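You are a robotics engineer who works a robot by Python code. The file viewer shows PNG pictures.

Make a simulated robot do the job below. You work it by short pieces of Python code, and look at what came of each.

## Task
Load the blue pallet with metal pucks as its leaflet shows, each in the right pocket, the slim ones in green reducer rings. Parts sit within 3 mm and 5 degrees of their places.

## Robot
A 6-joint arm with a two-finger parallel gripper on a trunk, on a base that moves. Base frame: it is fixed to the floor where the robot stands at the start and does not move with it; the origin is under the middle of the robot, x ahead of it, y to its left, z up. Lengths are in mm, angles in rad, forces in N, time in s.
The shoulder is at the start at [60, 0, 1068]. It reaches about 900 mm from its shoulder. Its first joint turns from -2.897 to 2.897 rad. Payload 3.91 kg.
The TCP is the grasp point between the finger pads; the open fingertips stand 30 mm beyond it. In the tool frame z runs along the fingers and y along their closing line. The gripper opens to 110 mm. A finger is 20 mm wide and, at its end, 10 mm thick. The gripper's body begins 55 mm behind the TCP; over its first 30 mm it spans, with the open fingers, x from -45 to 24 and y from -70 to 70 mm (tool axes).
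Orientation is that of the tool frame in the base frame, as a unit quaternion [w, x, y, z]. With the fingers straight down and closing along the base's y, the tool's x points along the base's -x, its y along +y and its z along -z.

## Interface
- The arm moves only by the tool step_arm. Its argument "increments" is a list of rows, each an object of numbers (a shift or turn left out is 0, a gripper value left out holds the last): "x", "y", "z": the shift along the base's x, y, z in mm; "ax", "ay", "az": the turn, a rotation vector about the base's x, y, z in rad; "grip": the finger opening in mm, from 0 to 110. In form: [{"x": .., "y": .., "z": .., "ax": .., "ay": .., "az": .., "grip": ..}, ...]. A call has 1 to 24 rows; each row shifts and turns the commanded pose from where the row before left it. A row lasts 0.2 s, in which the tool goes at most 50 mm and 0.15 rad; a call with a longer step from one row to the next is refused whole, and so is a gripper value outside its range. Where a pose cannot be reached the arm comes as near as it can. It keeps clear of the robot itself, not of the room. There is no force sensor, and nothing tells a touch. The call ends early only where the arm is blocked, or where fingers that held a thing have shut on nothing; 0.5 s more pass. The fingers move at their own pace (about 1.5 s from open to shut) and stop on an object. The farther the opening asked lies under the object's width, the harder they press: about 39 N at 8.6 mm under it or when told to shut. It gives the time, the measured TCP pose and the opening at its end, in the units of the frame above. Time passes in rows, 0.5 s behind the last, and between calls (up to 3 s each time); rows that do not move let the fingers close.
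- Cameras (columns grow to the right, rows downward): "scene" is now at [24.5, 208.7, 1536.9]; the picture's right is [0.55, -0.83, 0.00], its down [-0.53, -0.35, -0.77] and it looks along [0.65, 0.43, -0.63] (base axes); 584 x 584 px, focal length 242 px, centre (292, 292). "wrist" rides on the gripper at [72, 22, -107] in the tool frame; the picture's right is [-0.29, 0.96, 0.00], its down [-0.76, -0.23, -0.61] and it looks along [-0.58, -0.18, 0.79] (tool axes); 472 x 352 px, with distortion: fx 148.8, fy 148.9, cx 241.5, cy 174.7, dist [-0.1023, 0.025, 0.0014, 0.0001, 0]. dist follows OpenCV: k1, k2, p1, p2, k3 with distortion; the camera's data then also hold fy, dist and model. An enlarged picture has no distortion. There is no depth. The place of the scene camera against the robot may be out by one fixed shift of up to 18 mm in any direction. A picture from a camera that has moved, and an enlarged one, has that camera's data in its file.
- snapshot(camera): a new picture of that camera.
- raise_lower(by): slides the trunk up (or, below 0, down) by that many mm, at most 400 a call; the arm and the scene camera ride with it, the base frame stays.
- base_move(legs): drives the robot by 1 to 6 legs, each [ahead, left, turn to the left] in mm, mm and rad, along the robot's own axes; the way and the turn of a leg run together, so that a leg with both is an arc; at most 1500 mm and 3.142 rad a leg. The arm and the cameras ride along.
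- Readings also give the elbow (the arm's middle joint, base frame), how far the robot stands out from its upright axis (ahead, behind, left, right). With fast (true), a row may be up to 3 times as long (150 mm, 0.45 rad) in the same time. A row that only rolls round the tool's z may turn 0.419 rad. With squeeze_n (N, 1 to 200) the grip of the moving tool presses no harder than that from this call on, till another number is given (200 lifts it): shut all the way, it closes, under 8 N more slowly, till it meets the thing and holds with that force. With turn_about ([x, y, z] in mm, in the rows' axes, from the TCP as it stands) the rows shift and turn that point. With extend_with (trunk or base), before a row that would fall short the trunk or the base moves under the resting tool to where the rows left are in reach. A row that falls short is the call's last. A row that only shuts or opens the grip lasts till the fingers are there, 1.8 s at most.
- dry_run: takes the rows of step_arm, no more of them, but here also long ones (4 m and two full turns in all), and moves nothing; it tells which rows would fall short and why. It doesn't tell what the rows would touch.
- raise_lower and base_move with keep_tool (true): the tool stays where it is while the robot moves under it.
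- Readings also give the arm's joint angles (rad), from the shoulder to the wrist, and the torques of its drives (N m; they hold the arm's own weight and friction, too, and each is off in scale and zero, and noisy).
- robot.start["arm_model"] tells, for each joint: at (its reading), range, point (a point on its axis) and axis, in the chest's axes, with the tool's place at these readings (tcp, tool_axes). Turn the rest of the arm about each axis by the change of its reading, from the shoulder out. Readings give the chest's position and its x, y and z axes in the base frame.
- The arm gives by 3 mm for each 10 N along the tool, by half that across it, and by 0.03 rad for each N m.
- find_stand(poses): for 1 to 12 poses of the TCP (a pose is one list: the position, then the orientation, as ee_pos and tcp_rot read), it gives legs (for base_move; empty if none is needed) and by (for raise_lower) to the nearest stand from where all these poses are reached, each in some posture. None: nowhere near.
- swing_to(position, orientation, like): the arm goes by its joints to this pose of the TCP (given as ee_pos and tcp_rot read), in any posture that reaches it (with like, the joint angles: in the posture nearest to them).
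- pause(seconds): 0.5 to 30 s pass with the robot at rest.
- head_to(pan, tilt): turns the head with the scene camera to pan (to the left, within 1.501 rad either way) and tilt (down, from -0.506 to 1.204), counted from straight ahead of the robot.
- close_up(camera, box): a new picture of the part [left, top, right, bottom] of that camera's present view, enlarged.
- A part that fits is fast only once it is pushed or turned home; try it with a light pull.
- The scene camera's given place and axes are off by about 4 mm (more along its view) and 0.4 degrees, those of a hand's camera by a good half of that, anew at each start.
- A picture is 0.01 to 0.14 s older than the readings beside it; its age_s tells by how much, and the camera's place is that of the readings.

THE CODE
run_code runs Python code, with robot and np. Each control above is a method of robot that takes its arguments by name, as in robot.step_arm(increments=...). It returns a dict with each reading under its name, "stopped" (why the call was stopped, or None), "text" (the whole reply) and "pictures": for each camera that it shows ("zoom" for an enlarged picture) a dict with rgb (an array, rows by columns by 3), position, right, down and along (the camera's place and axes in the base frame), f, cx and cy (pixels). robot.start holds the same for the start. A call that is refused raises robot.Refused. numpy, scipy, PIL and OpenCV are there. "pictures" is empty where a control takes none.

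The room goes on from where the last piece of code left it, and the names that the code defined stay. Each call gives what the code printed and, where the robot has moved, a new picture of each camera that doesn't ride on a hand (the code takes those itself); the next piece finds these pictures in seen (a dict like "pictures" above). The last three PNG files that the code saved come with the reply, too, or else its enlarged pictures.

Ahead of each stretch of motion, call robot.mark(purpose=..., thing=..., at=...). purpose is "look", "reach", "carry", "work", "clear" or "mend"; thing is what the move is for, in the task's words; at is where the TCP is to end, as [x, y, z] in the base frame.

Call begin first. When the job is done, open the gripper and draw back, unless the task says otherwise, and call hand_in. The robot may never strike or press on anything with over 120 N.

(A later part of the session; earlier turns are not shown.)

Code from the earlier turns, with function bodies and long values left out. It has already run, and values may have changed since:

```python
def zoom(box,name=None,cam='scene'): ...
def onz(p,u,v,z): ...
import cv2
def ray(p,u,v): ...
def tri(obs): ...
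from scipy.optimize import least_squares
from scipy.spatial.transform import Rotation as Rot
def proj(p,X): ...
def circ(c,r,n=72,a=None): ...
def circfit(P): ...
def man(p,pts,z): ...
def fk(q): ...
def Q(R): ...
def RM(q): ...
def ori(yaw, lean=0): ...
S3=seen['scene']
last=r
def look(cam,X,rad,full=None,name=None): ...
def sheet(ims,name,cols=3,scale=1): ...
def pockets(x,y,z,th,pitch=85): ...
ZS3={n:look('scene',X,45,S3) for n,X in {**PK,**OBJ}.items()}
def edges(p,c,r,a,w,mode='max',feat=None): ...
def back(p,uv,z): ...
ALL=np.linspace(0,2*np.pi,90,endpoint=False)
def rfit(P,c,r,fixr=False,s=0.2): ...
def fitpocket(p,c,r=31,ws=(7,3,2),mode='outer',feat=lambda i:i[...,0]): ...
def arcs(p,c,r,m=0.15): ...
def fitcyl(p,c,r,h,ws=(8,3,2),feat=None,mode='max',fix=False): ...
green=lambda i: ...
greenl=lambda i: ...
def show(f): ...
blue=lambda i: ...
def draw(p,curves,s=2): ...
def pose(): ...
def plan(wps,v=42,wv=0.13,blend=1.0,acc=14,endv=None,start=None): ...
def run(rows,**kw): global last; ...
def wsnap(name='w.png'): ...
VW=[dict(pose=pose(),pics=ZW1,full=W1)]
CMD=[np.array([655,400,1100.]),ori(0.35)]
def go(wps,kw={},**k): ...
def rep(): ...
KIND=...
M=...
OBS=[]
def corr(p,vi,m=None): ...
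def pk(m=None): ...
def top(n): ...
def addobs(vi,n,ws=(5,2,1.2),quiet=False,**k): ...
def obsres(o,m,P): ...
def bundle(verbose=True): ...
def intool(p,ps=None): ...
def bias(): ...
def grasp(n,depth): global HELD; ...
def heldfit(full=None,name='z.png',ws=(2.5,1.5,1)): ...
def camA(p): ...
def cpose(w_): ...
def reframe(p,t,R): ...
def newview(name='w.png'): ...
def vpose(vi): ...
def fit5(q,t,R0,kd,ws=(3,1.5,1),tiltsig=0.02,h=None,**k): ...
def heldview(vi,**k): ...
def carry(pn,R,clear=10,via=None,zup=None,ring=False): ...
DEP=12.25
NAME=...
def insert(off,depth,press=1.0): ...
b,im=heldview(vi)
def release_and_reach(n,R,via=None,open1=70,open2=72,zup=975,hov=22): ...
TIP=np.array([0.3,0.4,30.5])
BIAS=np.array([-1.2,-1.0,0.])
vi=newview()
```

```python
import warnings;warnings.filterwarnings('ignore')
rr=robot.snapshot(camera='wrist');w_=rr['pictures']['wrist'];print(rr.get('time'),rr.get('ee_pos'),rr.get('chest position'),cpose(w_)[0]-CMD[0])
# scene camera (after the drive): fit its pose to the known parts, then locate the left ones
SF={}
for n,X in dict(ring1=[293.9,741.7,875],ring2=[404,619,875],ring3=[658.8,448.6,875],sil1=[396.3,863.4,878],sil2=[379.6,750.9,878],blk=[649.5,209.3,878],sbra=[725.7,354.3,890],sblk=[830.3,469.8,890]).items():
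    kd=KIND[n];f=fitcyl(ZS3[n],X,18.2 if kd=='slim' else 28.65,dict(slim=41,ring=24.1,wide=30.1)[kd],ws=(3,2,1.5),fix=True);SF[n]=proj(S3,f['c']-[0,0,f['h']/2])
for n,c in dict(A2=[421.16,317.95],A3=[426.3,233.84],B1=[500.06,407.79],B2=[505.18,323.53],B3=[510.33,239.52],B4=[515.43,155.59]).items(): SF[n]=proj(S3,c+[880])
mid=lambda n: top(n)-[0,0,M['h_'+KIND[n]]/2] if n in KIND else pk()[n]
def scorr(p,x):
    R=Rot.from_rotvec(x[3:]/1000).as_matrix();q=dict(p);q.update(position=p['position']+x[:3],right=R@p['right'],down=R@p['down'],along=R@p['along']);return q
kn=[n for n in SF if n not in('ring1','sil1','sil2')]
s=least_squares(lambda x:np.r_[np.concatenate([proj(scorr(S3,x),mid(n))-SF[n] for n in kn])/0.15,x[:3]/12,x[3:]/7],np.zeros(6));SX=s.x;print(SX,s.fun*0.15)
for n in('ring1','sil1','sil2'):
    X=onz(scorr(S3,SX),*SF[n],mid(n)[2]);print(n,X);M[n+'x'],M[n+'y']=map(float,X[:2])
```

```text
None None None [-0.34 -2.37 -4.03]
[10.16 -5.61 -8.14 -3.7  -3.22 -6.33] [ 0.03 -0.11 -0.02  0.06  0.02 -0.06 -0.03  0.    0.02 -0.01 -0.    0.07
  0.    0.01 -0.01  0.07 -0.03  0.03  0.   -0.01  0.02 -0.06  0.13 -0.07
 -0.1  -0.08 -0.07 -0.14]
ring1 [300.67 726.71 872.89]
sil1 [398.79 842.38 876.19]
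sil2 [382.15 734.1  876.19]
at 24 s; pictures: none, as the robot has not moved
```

```python
def grasp(n,depth,vi,zb=0.5):
    global HELD
    p,R=vpose(vi);tgt=top(n)-[0,0,depth]-R@TIP
    bs=p-CMD[0];bs[2]=zb*bs[2]+(1-zb)*BIAS[2]
    c=tgt-bs
    rows=plan([(c,CMD[1])],start=tuple(CMD),acc=10,endv=6)
    lat=np.array([sum(r['x'] for r in rows),sum(r['y'] for r in rows)]);k=max(1,len(rows)//2)
    for i,r in enumerate(rows): r['x'],r['y']=map(float,lat/k if i<k else (0,0))
    CMD[0]=c;run(rows)
    e=cpose(wsnap(None))[0]-tgt;print('   tgt err',e)
    rows=[{'grip':0}]
    if abs(e[2])>1.5: rows=[dict(z=float(-e[2]))]+rows;CMD[0]=CMD[0]-[0,0,e[2]]
    run(rows)
    v=newview(None);p,R=vpose(v);HELD=dict(n=n,top=R.T@(top(n)-p),ax=R.T@np.array([0,0,1.]));print('   expected',HELD['top'],'pose-cmd',p-CMD[0])
    b,im=heldview(v)
    assert abs(last['opening']-2*M['r_'+KIND[n]])<4
    return im
def hover(pn,refs,**k):
    global vi,b
    vi=newview()
    for n in refs: addobs(vi,n)
    bundle(False)
    b,im=heldview(vi,**k);P=pk()[pn];print('off',b-P,'pose-cmd',vpose(vi)[0]-CMD[0])
    q=corr(VW[vi]['pics']['held'],vi);_,ab=arcs(q,P,M['rp'],0.1)
    uv=edges(q,P,M['rp'],ab,1.2,'outer',lambda i:i[...,0]);x,res=rfit(back(q,uv,P[2]),P,M['rp'],True);print('own rim',x[:2]-P[:2],np.median(abs(res)).round(2),len(uv))
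    for u,v in proj(q,circ(P,M['rp'])): cv2.circle(im,(int(u*2),int(v*2)),1,(0,255,255),-1)
    sheet([im],'z.png')
im0=grasp('ring2',9.5,vi)
assert 18.5<HELD['top'][2]<24
carry('A4',ori(1.0),zup=975,via=[([415,470,975],ori(1.35))])
hover('A4',['A3','B4','B3'])
```

```text
t 25.8 pos [407.7, 608.2, 906.4] rot [0.002, -0.662, 0.749, 0.001] open 71.8 stop None n 4 chest z 1067.9 tq [1.92, -13.09, -0.22, -5.24, 0.03, -0.06, -0.05]
   tgt err [-0.58  0.95  1.24]
t 26.8 pos [407.6, 608.3, 908.0] rot [0.001, -0.662, 0.749, 0.002] open 54.6 stop None n 1 chest z 1067.9 tq [1.05, -12.14, -0.71, -4.45, -0.05, -0.18, 0.03]
   expected [ 1.34  0.42 23.42] pose-cmd [-0.12 -1.32  0.62]
held top(tool) [ 0.27  0.05 22.36] tilt [2.   0.39] bottom [408.24 607.82 861.44] inl 89 90 sd 0.074
t 31.4 pos [430.5, 151.6, 950.2] rot [0.0, -0.479, 0.878, 0.003] open 54.6 stop None n 17 chest z 1068.6 tq [1.1, -13.91, -0.51, -5.99, 0.01, -0.14, -0.03]
   meas-cmd [-0.39 -1.65 -1.6 ] [ 5.26  2.88 -1.15]
8 A3 [424.36 232.54 894.41] 59.55 49 0.07 
8 B4 [510.79 155.62 894.41] 59.67 55 0.07 
8 B3 [503.45 239.45 894.41] 61.81 9 0.2 REJ
rms 0.109
held top(tool) [ 0.82  0.26 21.91] tilt [ 1.33 -4.06] bottom [429.17 151.76 903.96] inl 84 90 sd 0.123
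off [-0.1   0.26  9.95] pose-cmd [-0.95 -1.12 -0.86]
own rim [-0.13  0.12] 0.04 40
at 31 s; pictures: scene, w.png, z.png
```

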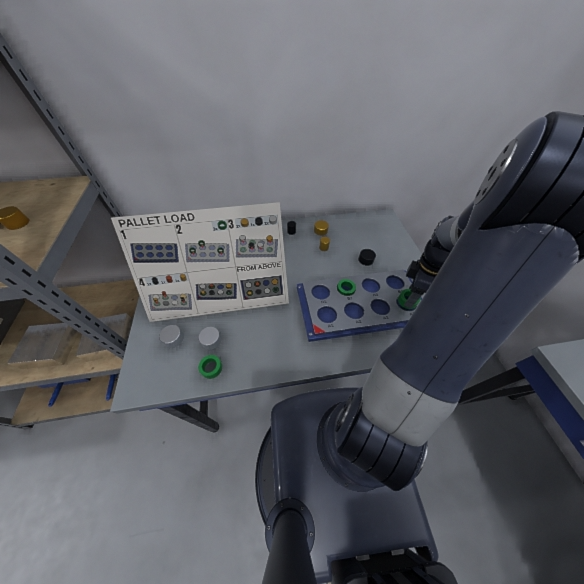

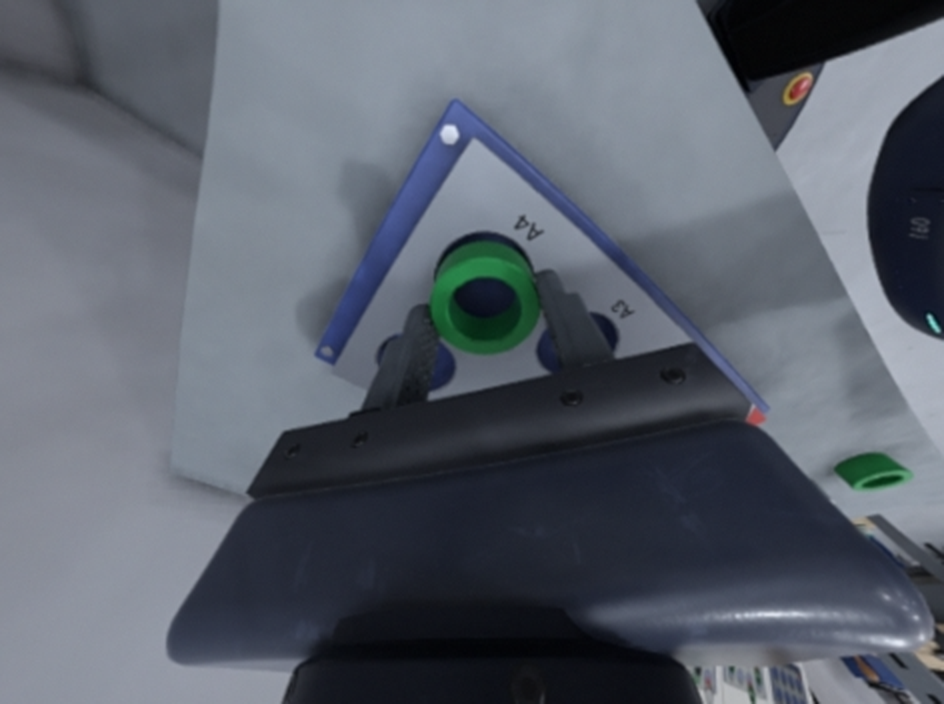

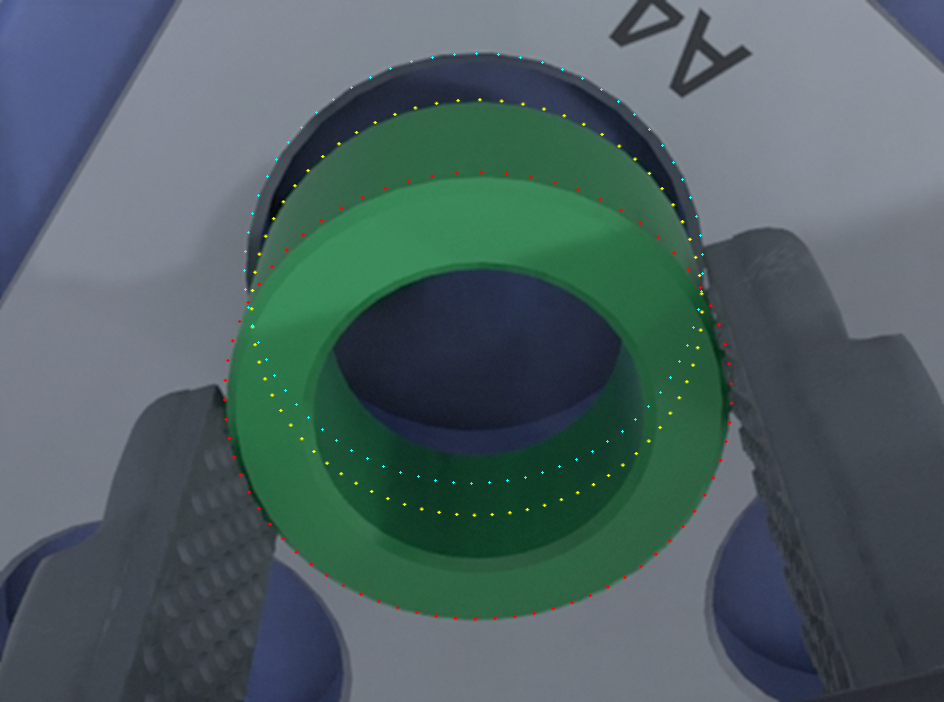

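```python
def seated(pn,refs=()):
    """compare the part's place in the hand with the hover picture, and tell the depth reached"""
    global vi
    v0=vi;vi=newview(None)
    for n in refs: addobs(vi,n,quiet=True)
    if refs: bundle(False)
    t,R=vpose(vi);tp=t+R@HELD['top'];kd=KIND[HELD['n']]
    z=look('wrist',tp,38,VW[vi]['full']);q=corr(z,vi);r=M['r_'+kd];c=tp-[0,0,M['ch']]
    at,_=arcs(q,c,r);uv=edges(q,c,r,at[8:-8],2.0);d=np.linalg.norm(back(q,uv,c[2])[:,:2]-c[:2],axis=1)-r
    print('bottom rel. floor',tp-[0,0,M['h_'+kd]]-pk()[pn]+[0,0,DEP],'slip of far edge',np.median(d).round(2),'pose-cmd',t-CMD[0])
    sheet([draw(q,[circ(c,r),circ(pk()[pn],M['rp'])])],'z.png')
insert(np.array([0.1,0.5,9.7]),DEP)
seated('A4',['A3','B4'])
```

```text
t 33.1 pos [429.3, 150.8, 927.8] rot [-0.001, -0.479, 0.878, 0.004] open 54.6 stop None n 7 chest z 1068.6 tq [0.84, -14.16, -0.39, -6.22, -0.04, -0.25, -0.01]
   meas-cmd [-1.49 -1.95 -1.05] [ 6.06  5.59 -1.15]
rms 0.11
bottom rel. floor [ 0.7  -0.64 -0.5 ] slip of far edge 0.13 pose-cmd [-0.18 -1.62 -0.81]
at 33 s; pictures: scene, z.png
```

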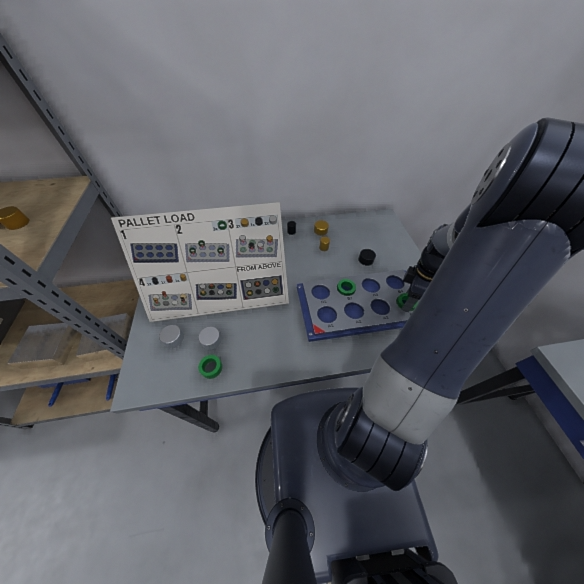

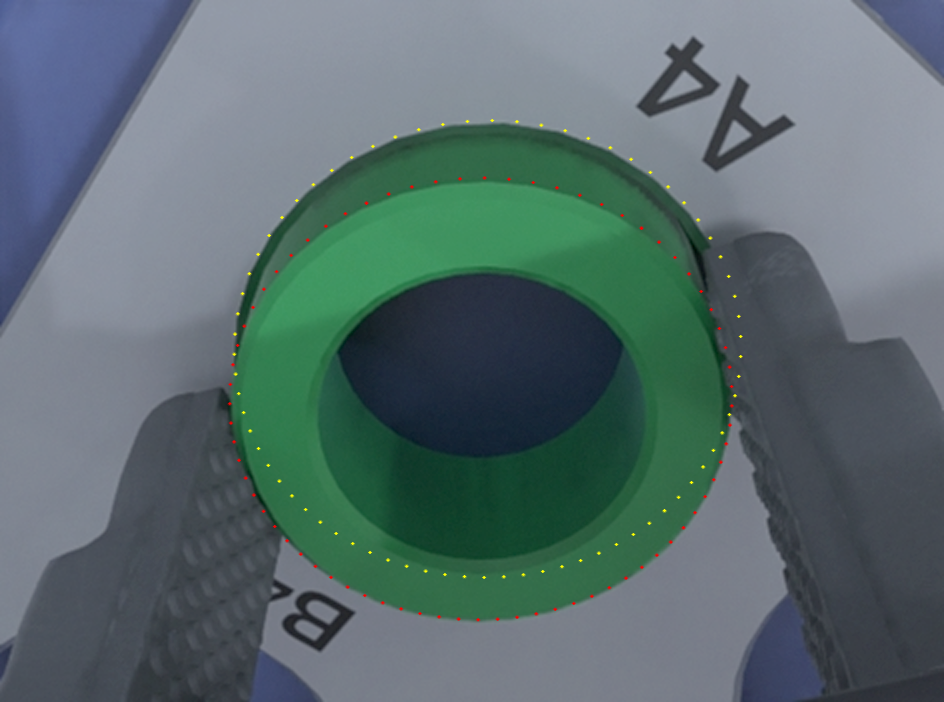

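```python
BIAS=np.array([-0.6,-1.3,0.])
release_and_reach('ring1',ori(1.0),open1=72,zup=970)
vi=newview()
for n in ['ring1','sil2']: addobs(vi,n,ws=(6,3,1.2))
bundle(False);print(vpose(vi)[0]-CMD[0],top('ring1'),vpose(vi)[0])
```

```text
t 34.1 pos [430.3, 152.0, 929.5] rot [0.003, -0.48, 0.877, 0.0] open 72.4 stop None n 1 chest z 1068.6 tq [1.11, -14.53, -0.21, -5.05, 0.0, -0.19, -0.03]
t 39.1 pos [300.2, 726.8, 938.5] rot [0.003, -0.48, 0.877, 0.0] open 72.4 stop None n 19 chest z 1067.4 tq [0.46, -12.71, -0.42, -5.87, -0.01, -0.07, 0.03]
   meas-cmd [-1.57 -1.24  1.08] [ 2.88 -5.27  1.57]
10 ring1 [300.95 728.09 883.9 ] d 56.00 h 23.29 sd 0.04 n 90 
10 sil2 [379.14 734.08 890.5 ] d 54.99 h 24.44 sd 0.22 n 57 REJ
rms 0.108
[-0.39 -1.05  0.16] [300.8  727.92 885.08] [301.38 726.99 937.59]
at 39 s; pictures: scene, w.png
```

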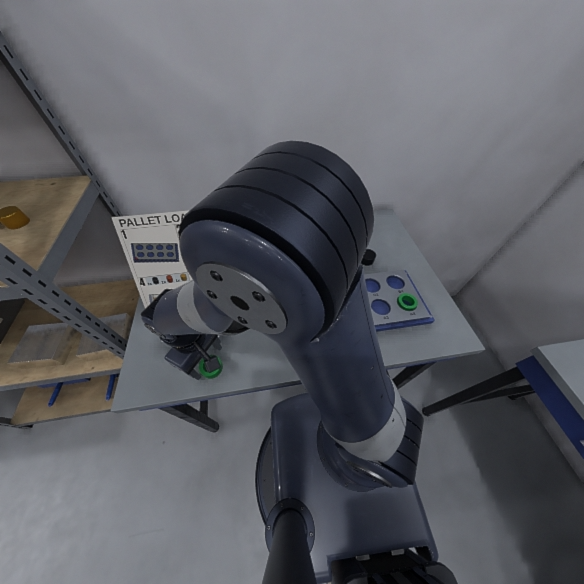

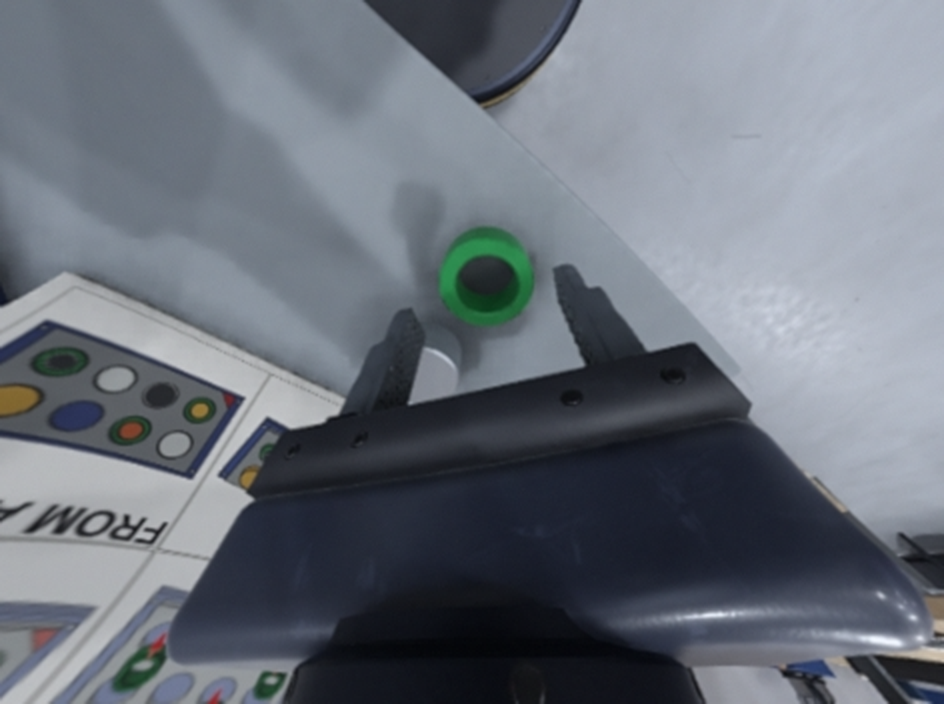

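```python
im0=grasp('ring1',9.5,vi)
assert 18.5<HELD['top'][2]<24
carry('A1',ori(1.0),zup=972)
hover('A1',['A2','A3','B1','B3'])
```

```text
t 40.1 pos [301.0, 729.0, 906.1] rot [0.003, -0.48, 0.877, 0.0] open 72.4 stop None n 4 chest z 1067.4 tq [1.34, -13.11, -0.58, -4.8, 0.05, -0.18, -0.01]
   tgt err [-0.4   0.2  -0.12]
t 41.3 pos [301.3, 727.3, 906.7] rot [0.001, -0.479, 0.878, 0.0] open 54.3 stop None n 1 chest z 1067.4 tq [1.17, -13.15, -0.5, -5.51, 0.01, -0.06, -0.01]
   expected [-0.36  0.83 21.85] pose-cmd [-0.33 -1.72  0.93]
held top(tool) [ 0.86  0.1  20.2 ] tilt [ 0.46 -2.02] bottom [300.74 726.55 861.64] inl 83 90 sd 0.077
t 44.5 pos [415.3, 396.0, 947.0] rot [0.001, -0.481, 0.877, 0.001] open 54.3 stop None n 14 chest z 1067.4 tq [1.32, -9.91, -0.53, -5.74, 0.05, -0.12, 0.0]
   meas-cmd [-0.41 -2.85 -2.12] [ 2.71 -0.8   3.32]
12 A2 [418.22 315.87 893.83] 57.55 71 0.21 REJ
12 A3 [423.4  234.66 893.83] 56.97 61 0.15 REJ
12 B1 [496.97 402.57 893.83] 60.15 49 0.08 
12 B3 [505.07 239.21 893.83] 56.57 78 0.12 REJ
rms 0.108
held top(tool) [ 1.57  0.2  19.48] tilt [  5.33 -15.32] bottom [413.18 394.56 904.26] inl 82 90 sd 0.097
off [-1.32 -2.43 10.41] pose-cmd [-1.36 -3.54 -0.29]
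own rim [-0.04  0.01] 0.04 40
at 45 s; pictures: scene, w.png, z.png
```

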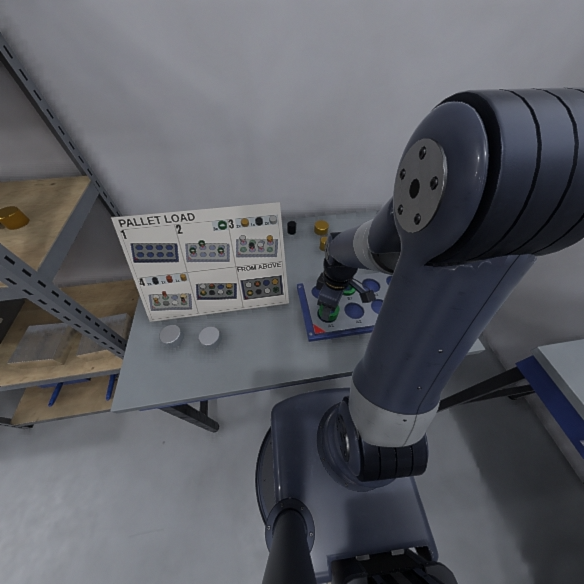

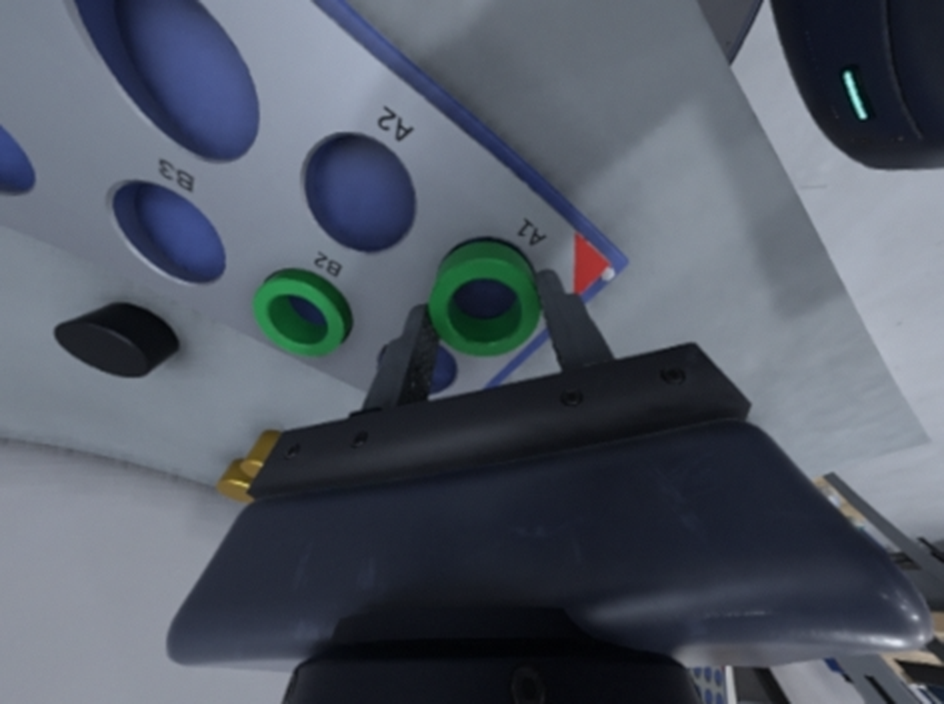

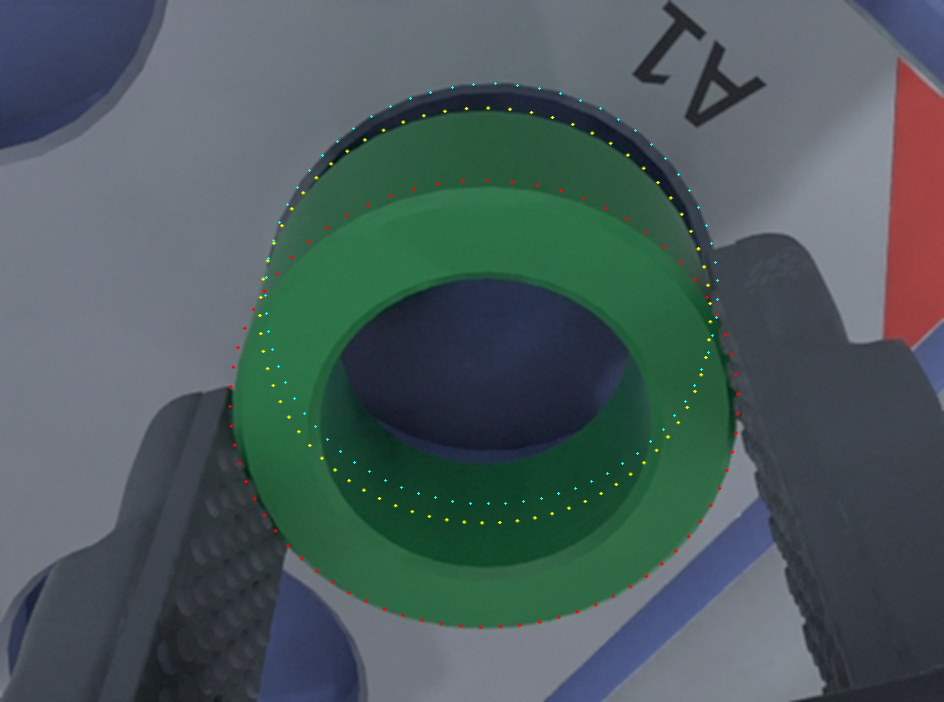

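```python
def fitpocket(p,c,r=31,ws=(3,2),mode='outer',feat=lambda i:i[...,0]):
    c=np.array(c,float);r0=r
    for i,w in enumerate(ws):
        uv=edges(p,c,r0,ALL,w,mode,feat);x,res=rfit(back(p,uv,c[2]),c,r0,True);c[:2]=x[:2]
    uv=edges(p,c,r0,ALL,0.9,'max');x,res=rfit(back(p,uv,c[2]),c,r0);c[:2]=x[:2];r=x[2]
    ok=abs(res)<0.3
    return c,r,uv[ok],res[ok].std()
def fit5(q,t,R0,kd,ws=(3,1.5,0.7),tiltsig=0.02,h=None,bottom=True,near=False,**k):
    r=M['r_'+kd];h=h or M['h_'+kd];ch=M['ch'];x=np.r_[t,0,0]
    fr=lambda x:reframe(q,x[:3],Rot.from_rotvec([x[3],x[4],0]).as_matrix()@R0)
    for i,w in enumerate(ws):
        kk=k or (dict(feat=green,mode='fall') if kd=='ring' and i<len(ws)-1 else {})
        o=fr(x);at,ab=arcs(o,np.zeros(3),r)
        ut=edges(o,[0,0,-ch],r,at,w,**kk);ub=edges(o,[0,0,-h+ch],r,ab if bottom else [],w,**kk)
        un=edges(o,[0,0,-ch],r,ab if (near and w<1) or not bottom else [],w)
        def f(x):
            o=fr(x);n_=lambda uv,z:np.linalg.norm(back(o,uv,z)[:,:2],axis=1)
            return np.r_[np.minimum(n_(ut,-ch)-r,n_(ut,0)-r+ch),np.minimum(n_(ub,-h+ch)-r,n_(ub,-h)-r+ch),n_(un,-ch)-r,np.repeat(x[3:]/tiltsig*0.1,16)]
        x=least_squares(f,x,loss='soft_l1',f_scale=0.4,x_scale=[1,1,1,.02,.02]).x
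        x=least_squares(f,x,loss='cauchy',f_scale=0.12,x_scale=[1,1,1,.02,.02]).x
    res=f(x)[:-32];Ro=Rot.from_rotvec([x[3],x[4],0]).as_matrix()@R0
    im=draw(fr(x),[circ([0,0,-ch],r),circ([0,0,-h+ch],r)])
    return x[:3],Ro,res,im
for v,n in sorted({(o[0],o[2]) for o in OBS if o[2].startswith('ring')}): addobs(v,n,ws=(1,0.7),mode='max')
for n in ['A2','A3','B1','B3']: addobs(vi,n)
bundle()
for near in (False,True):
    b,im=heldview(vi,near=near);print('off',b-pk()['A1'])
t=pk()['B2']+[0,0,M['h_ring']-DEP];z=look('wrist',t,38,VW[vi]['full'])
c,Ro,res,im2=fit5(corr(z,vi),t,np.eye(3),'ring',ws=(1.5,0.8),bottom=False);print('B2 ring',c-t,Ro[:2,2],np.median(abs(res)))
sheet([im,im2],'z.png')
```

```text
0 ring3 [655.75 439.61 884.01] d 55.89 h 23.64 sd 0.04 n 90 
1 ring3 [655.67 439.68 884.01] d 55.90 h 24.08 sd 0.04 n 90 
2 ring3 [655.66 439.75 884.01] d 55.88 h 23.96 sd 0.04 n 90 
6 ring2 [407.73 606.96 884.01] d 55.80 h 23.65 sd 0.04 n 90 
10 ring1 [300.8  727.98 884.01] d 55.93 h 23.37 sd 0.09 n 90 
12 A2 [419.3  315.15 893.86] 59.77 89 0.05 
12 A3 [424.14 233.25 893.86] 59.78 65 0.07 
12 B1 [496.41 401.88 893.86] 59.88 59 0.09 
12 B3 [505.99 238.06 893.86] 59.79 89 0.06 
rms 0.105
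zt 859.51±2.05; px 462.68±0.34; py 276.64±0.35; pz 893.84±2.01; th 0.0594±0.00; pitch 82.01±0.08; rp 29.87±0.03; r_ring 27.97±0.07; r_wide 27.90±0.09; r_slim 17.82±0.06; h_ring 25.52±0.44; h_wide 31.73±0.39; h_slim 41.94±0.35; ch 1.02±0.17; c0 -1.18±0.37; c1 -0.11±1.26; c2 -0.03±1.60; c3 2.90±0.83; c4 1.80±0.98; c5 -0.25±1.04; ring3x 655.60±0.38; ring3y 439.66±0.38; blkx 643.32±0.38; blky 206.52±0.49; brax 816.83±0.59; bray 342.33±0.48; sbrax 719.31±0.43; sbray 347.37±0.41; sblkx 822.04±0.62; sblky 459.39±0.49; ring2x 407.73±0.53; ring2y 606.96±0.55; ring1x 300.85±0.54; ring1y 728.02±0.54; sil2x 382.15±100.00; sil2y 734.10±100.00; sil1x 398.79±100.00; sil1y 842.38±100.00
6 [ 0.    0.    0.48  0.01  0.08 -0.  ]
8 [-0.    0.43 -0.08  0.49  0.38  0.52]
9 [ 0.1   0.24  0.49  0.22 -0.93  0.26]
10 [-0.   -0.   -0.13  0.03 -0.02  0.  ]
12 [ 0.13 -0.39 -0.63 -0.55  0.55 -0.01]
held top(tool) [ 0.71  0.18 20.23] tilt [ 2.48 -3.14] bottom [413.74 394.94 902.96] inl 82 90 sd 0.067
off [-0.71 -2.05  9.12]
held top(tool) [ 0.68  0.16 20.17] tilt [ 5.37 -2.34] bottom [413.7  394.94 903.02] inl 118 130 sd 0.058
off [-0.74 -2.05  9.17]
B2 ring [ 0.54 -0.33 -1.67] [-0. -0.] 0.02671821354412196
at 45 s; pictures: z.png
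```

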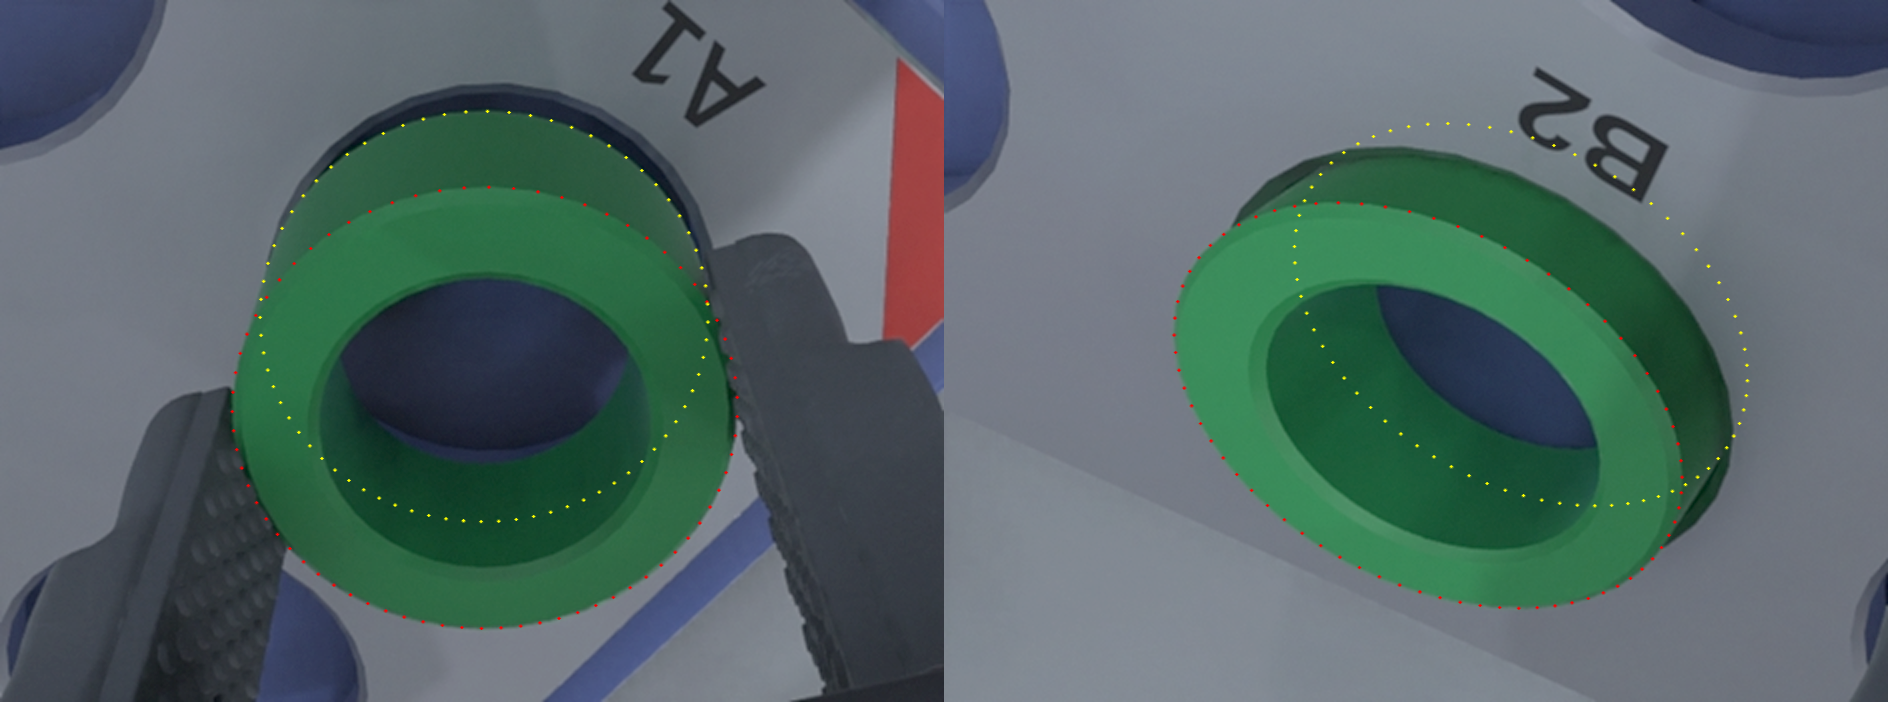

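```python
DEP=12.6
insert(b-pk()['A1'],DEP,0.7)
seated('A1',['A2','A3','B3'])
```

```text
t 46.2 pos [415.7, 398.8, 926.5] rot [0.001, -0.479, 0.878, 0.001] open 54.3 stop None n 7 chest z 1067.4 tq [1.03, -10.21, -0.78, -4.6, 0.07, -0.1, -0.02]
   meas-cmd [-0.75 -2.1  -0.15] [ 2.71 -0.8  -1.15]
rms 0.103
bottom rel. floor [ 0.58  0.61 -0.46] slip of far edge -0.05 pose-cmd [-0.93 -2.86 -0.23]
at 46 s; pictures: scene, z.png
```

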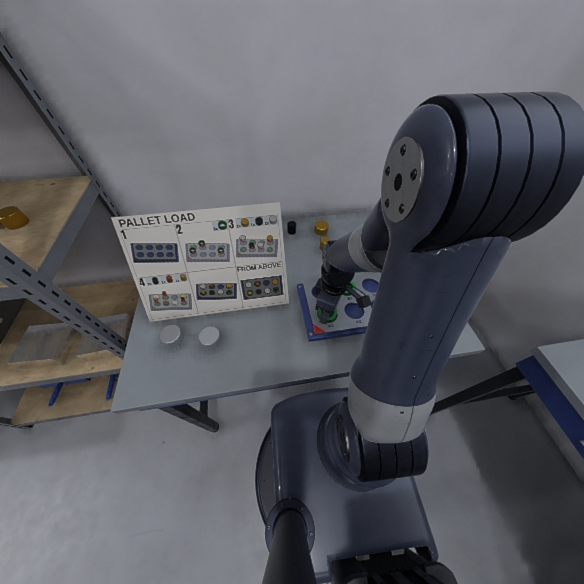

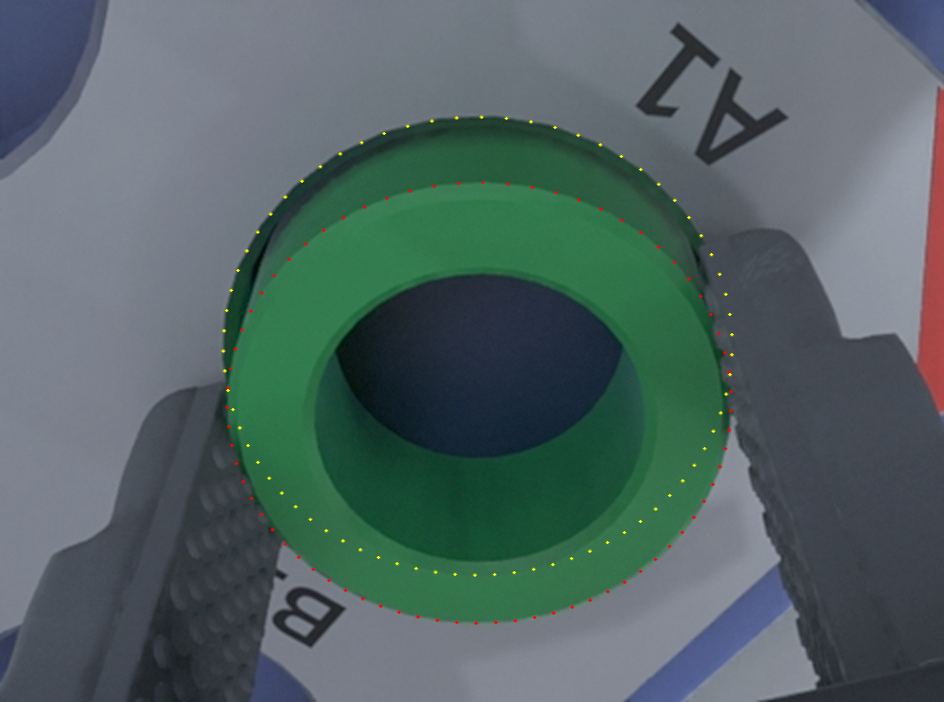

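```python
release_and_reach('sil1',ori(1.0),open1=72,zup=970)
vi=newview()
for n in ['sil1','sil2']: addobs(vi,n,ws=(4,2,1.0))
bundle(False);print(vpose(vi)[0]-CMD[0],top('sil1'),top('sil2'),vpose(vi)[0])
def ov(vi,n):
    t=top(n);kd=KIND[n];return draw(corr(VW[vi]['pics'][n],vi),[circ(t-[0,0,1],M['r_'+kd]),circ(t-[0,0,M['h_'+kd]-1],M['r_'+kd])])
sheet([ov(vi,'sil1'),ov(vi,'sil2')],'z.png')
```

```text
t 47.0 pos [417.1, 398.8, 926.1] rot [0.001, -0.479, 0.878, 0.001] open 72.3 stop None n 1 chest z 1067.4 tq [1.03, -9.71, -0.2, -4.88, -0.01, -0.14, 0.03]
t 50.6 pos [397.5, 841.2, 943.0] rot [0.0, -0.479, 0.878, 0.001] open 72.3 stop None n 16 chest z 1066.8 tq [1.2, -18.56, -0.35, -6.94, 0.0, -0.21, -0.07]
   meas-cmd [-2.38 -2.52 -0.72] [ 1.75  0.96 -1.15]
14 sil1 [398.42 842.93 890.2 ] d 55.56 h 29.16 sd 0.13 n 83 
14 sil2 [382.06 735.61 890.2 ] d 55.25 h 28.72 sd 0.16 n 85 
rms 0.109
[-1.48 -2.25 -1.28] [398.77 843.23 890.9 ] [382.37 735.1  890.9 ] [398.41 841.47 942.43]
at 51 s; pictures: scene, w.png, z.png
```

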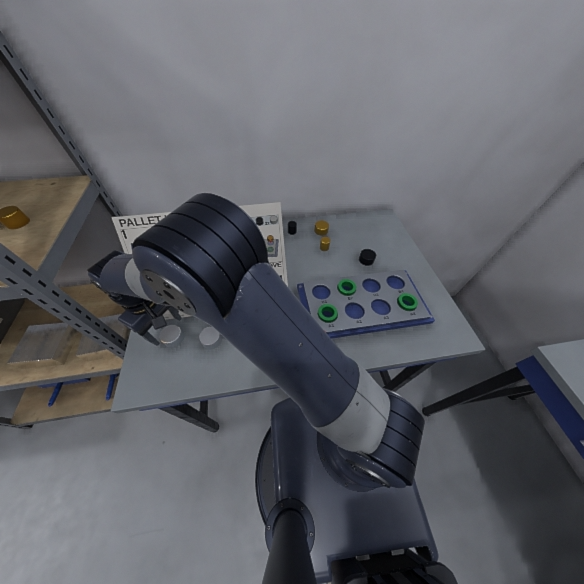

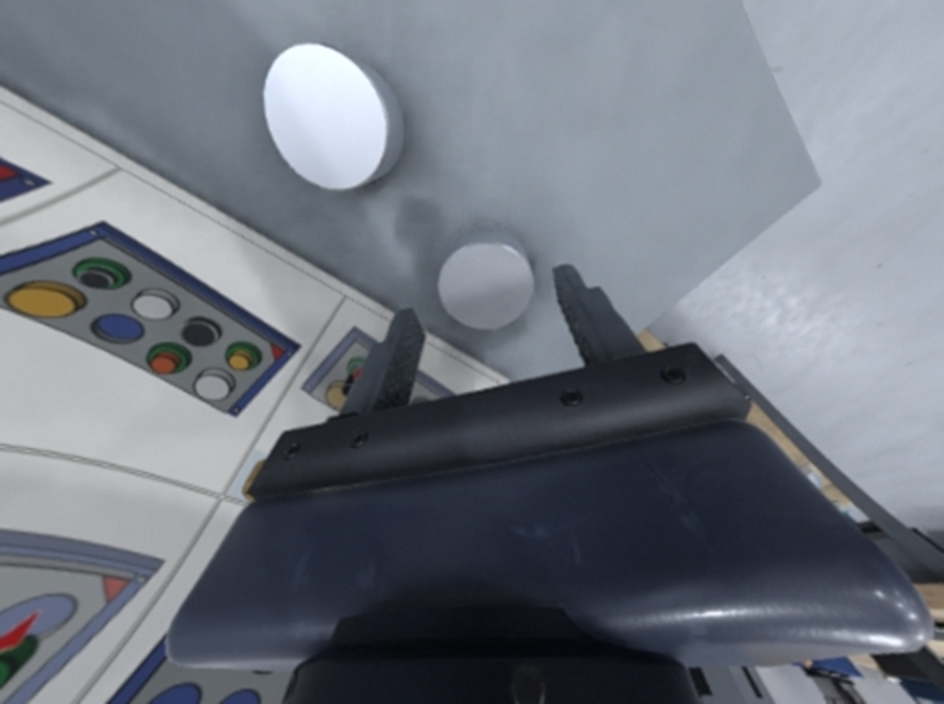

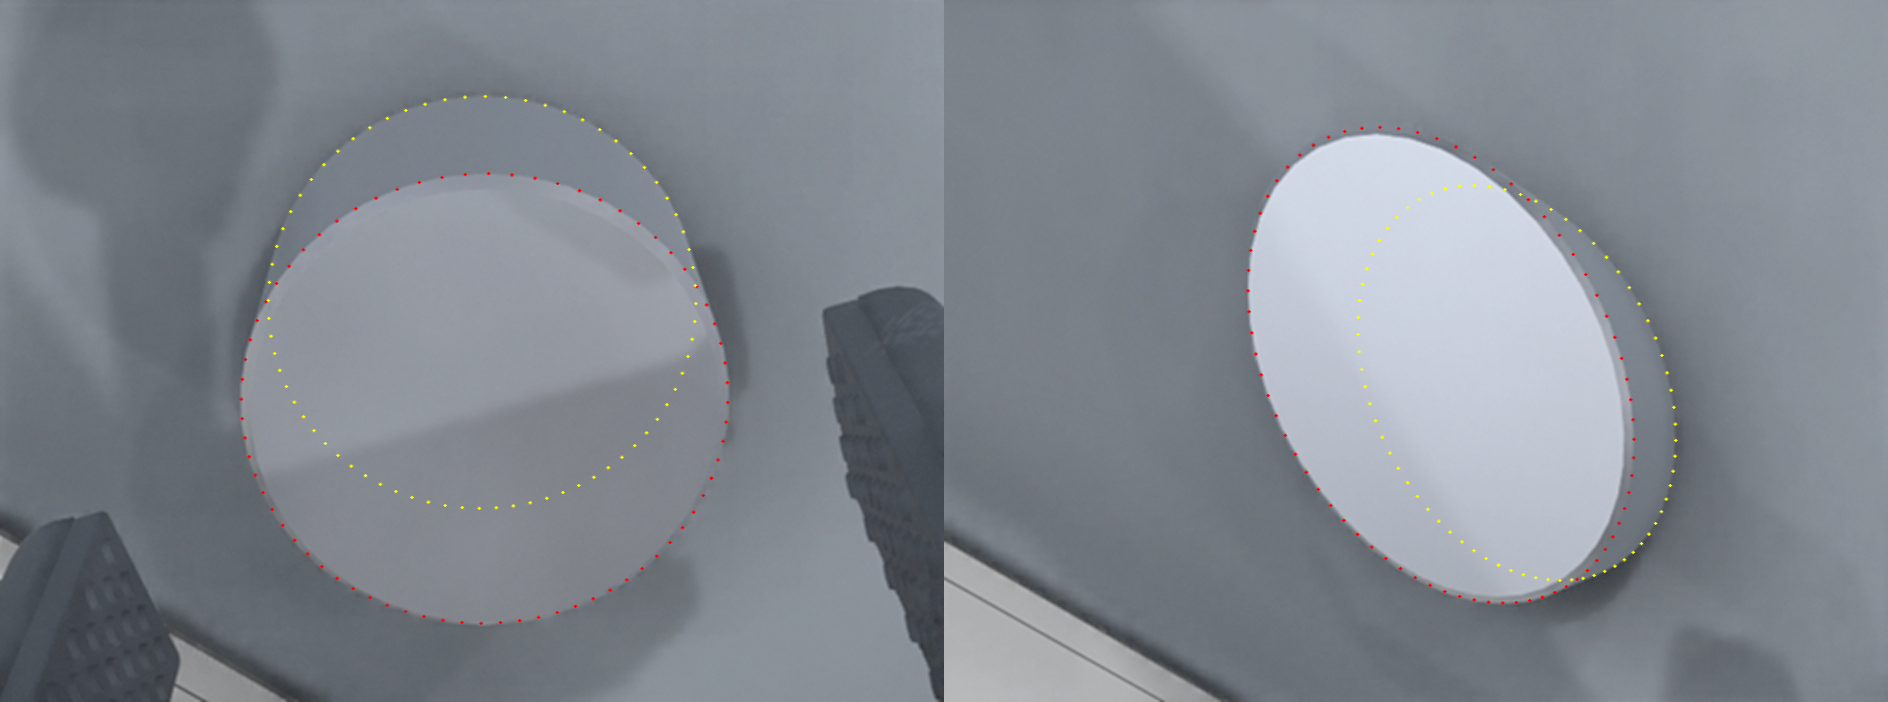

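```python
VS1=vi
OBS[:]=[o for o in OBS if not o[2].startswith('sil')];bundle(False)
im0=grasp('sil1',14,vi)
assert 13.5<HELD['top'][2]<20
BIAS=np.array([-1.0,-2.0,-0.5])
carry('B1',ori(1.0),zup=980,via=[([405,460,980],ori(1.0))],clear=12)
hover('B1',['A2','A3','B3','B4'],near=True)
```

```text
rms 0.103
t 51.8 pos [399.3, 842.8, 906.7] rot [0.0, -0.479, 0.878, 0.001] open 72.3 stop None n 5 chest z 1066.8 tq [1.03, -18.76, -0.31, -6.56, 0.05, -0.18, -0.06]
   tgt err [-0.01 -0.3   0.7 ]
t 52.9 pos [400.7, 843.0, 908.0] rot [0.0, -0.481, 0.877, 0.0] open 55.0 stop None n 1 chest z 1066.8 tq [1.37, -18.87, -0.63, -7.15, -0.05, -0.14, -0.01]
   expected [-0.78  0.23 16.63] pose-cmd [-2.2  -3.05 -0.88]
held top(tool) [-0.34  0.3  16.51] tilt [-1.88 -2.6 ] bottom [398.53 842.98 859.61] inl 83 90 sd 0.067
t 57.7 pos [496.2, 401.6, 952.5] rot [0.0, -0.48, 0.877, 0.001] open 55.0 stop None n 18 chest z 1067.9 tq [0.85, -13.37, -0.1, -6.44, -0.03, -0.18, 0.05]
   meas-cmd [-1.19 -1.83 -2.02] [1.76 0.96 1.57]
16 A2 [420.43 315.08 893.79] 59.66 53 0.05 
16 A3 [424.19 233.29 893.79] 59.74 0 nan REJ
16 B3 [507.08 237.99 893.79] 59.72 68 0.07 
16 B4 [512.73 157.79 893.79] 55.79 3 0.0 REJ
rms 0.102
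held top(tool) [-0.56  0.33 16.94] tilt [2.47 1.48] bottom [495.46 401.09 905.01] inl 115 130 sd 0.086
off [-0.96 -0.79 11.26] pose-cmd [-1.84 -2.98 -0.85]
own rim [ 0.08 -0.  ] 0.03 40
at 58 s; pictures: scene, w.png, z.png
```

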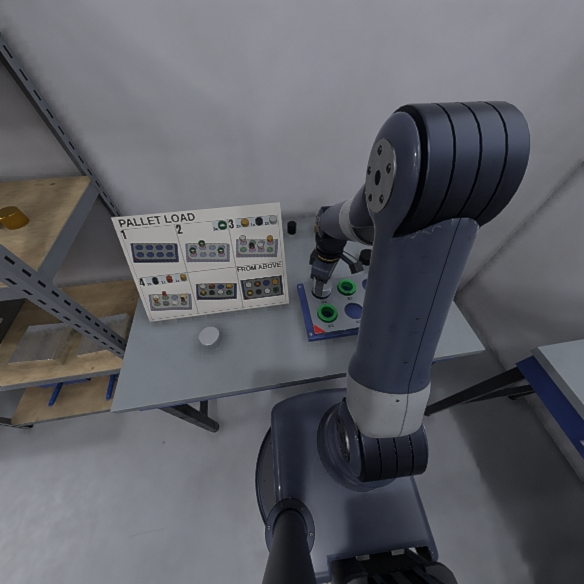

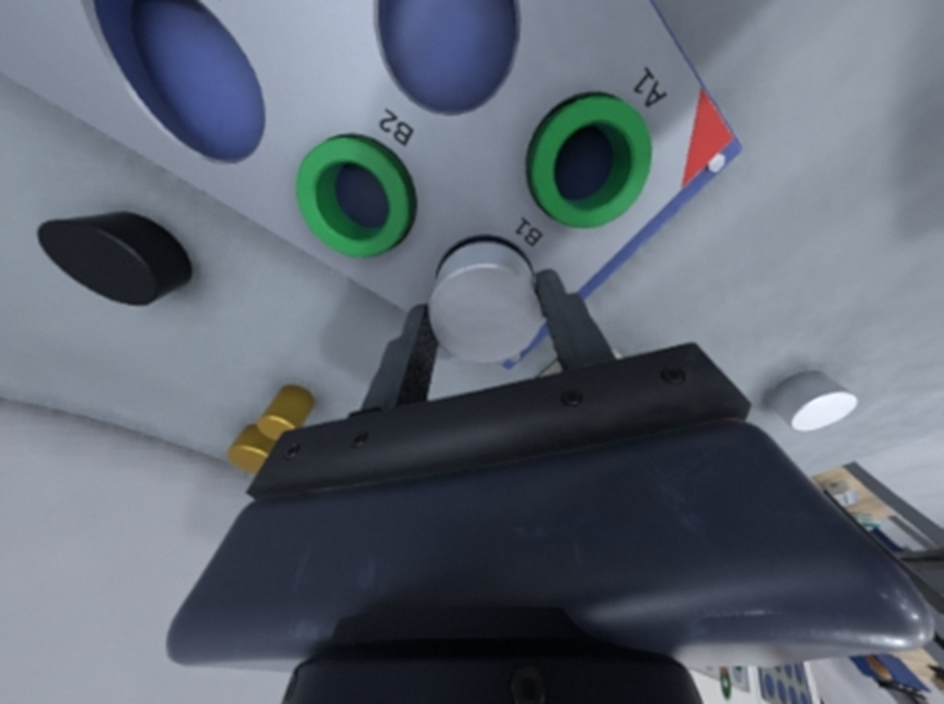

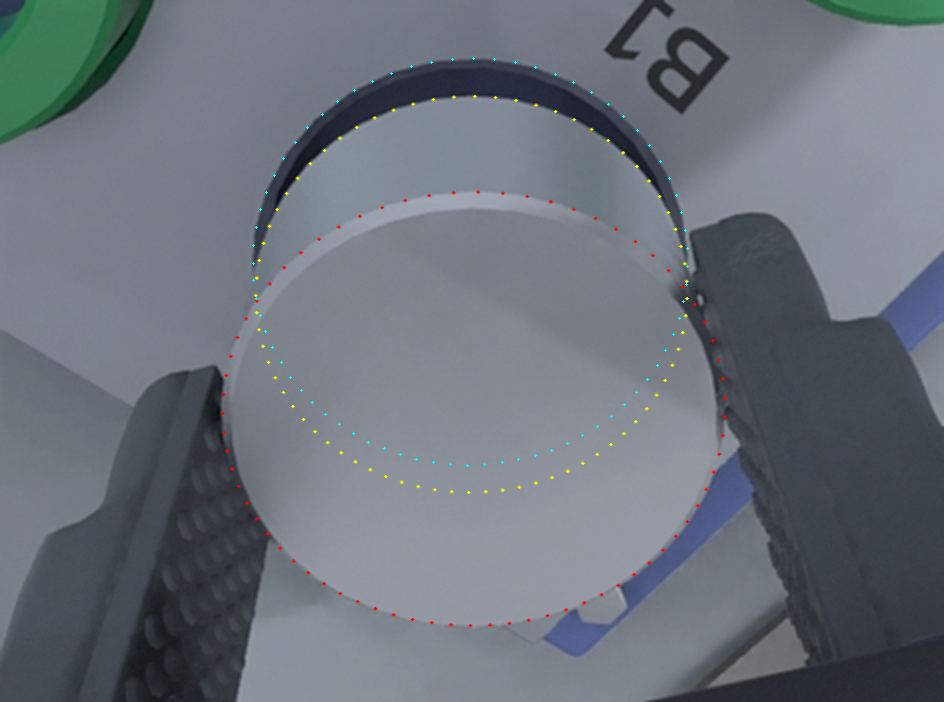

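```python
def seated(pn,refs=(),name='seat.png'):
    global vi
    vi=newview(None)
    for n in refs: addobs(vi,n,quiet=True)
    if refs: bundle(False)
    t,R=vpose(vi);tp=t+R@HELD['top'];kd=KIND[HELD['n']]
    z=look('wrist',tp,38,VW[vi]['full']);q=corr(z,vi);r=M['r_'+kd];c=tp-[0,0,M['ch']]
    at,_=arcs(q,c,r);uv=edges(q,c,r,at[8:-8],2.0);d=np.linalg.norm(back(q,uv,c[2])[:,:2]-c[:2],axis=1)-r
    e=tp-[0,0,M['h_'+kd]]-pk()[pn]+[0,0,DEP]
    print('bottom rel. floor',e,'slip of far edge',np.median(d).round(2),len(d),'pose-cmd',t-CMD[0])
    sheet([draw(q,[circ(c,r),circ(pk()[pn],M['rp'])])],name,scale=0.6)
    return e[2]<1.3 and len(d)>15 and np.median(abs(d))<0.7
insert(b-pk()['B1'],DEP,0.8)
assert seated('B1',['A2','B3'])
release_and_reach('sil2',ori(1.0),via=[([420,470,975],ori(1.0))],open1=72,zup=975)
vi=newview()
def locate(n,vi,**k):
    z=look('wrist',top(n)-[0,0,8 if KIND[n]=='slim' else 0],38,VW[vi]['full']);VW[vi]['pics'][n]=z
    c,Ro,res,im=fit5(corr(z,vi),top(n),np.eye(3),KIND[n],tiltsig=0.002,**k)
    print('located',n,c,'vs',top(n),'inl',(abs(res)<0.3).sum(),len(res),'pose-cmd',vpose(vi)[0]-CMD[0]);sheet([im],'z.png',scale=0.6)
    q=corr(z,vi);X=onz(q,*proj(q,c),top(n)[2]);M[n+'x'],M[n+'y']=map(float,(X[:2]+c[:2])/2)
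locate('sil2',vi,near=True)
```

```text
t 59.4 pos [495.8, 403.5, 930.9] rot [-0.002, -0.481, 0.877, 0.001] open 55.0 stop None n 7 chest z 1067.9 tq [0.7, -13.9, -0.43, -6.95, 0.19, -0.24, 0.02]
   meas-cmd [-2.55 -0.73  1.04] [-0.16  4.47  3.32]
rms 0.102
bottom rel. floor [0.17 0.58 0.64] slip of far edge -0.34 34 pose-cmd [-1.75 -2.33  0.49]
t 60.0 pos [497.3, 402.8, 930.6] rot [0.001, -0.48, 0.877, 0.004] open 71.9 stop None n 1 chest z 1067.9 tq [1.35, -13.34, -0.02, -5.26, 0.1, -0.21, -0.09]
t 63.2 pos [382.1, 737.3, 944.4] rot [0.0, -0.48, 0.877, 0.003] open 71.9 stop None n 14 chest z 1067.8 tq [2.0, -14.61, -0.66, -6.11, 0.08, -0.2, -0.07]
   meas-cmd [-1.77  0.16  0.3 ] [5.27 2.88 1.57]
located sil2 [380.81 735.58 892.48] vs [382.37 735.1  891.1 ] inl 127 130 pose-cmd [-2.66 -0.38 -0.08]
at 63 s; pictures: scene, seat.png, w.png, z.png
```

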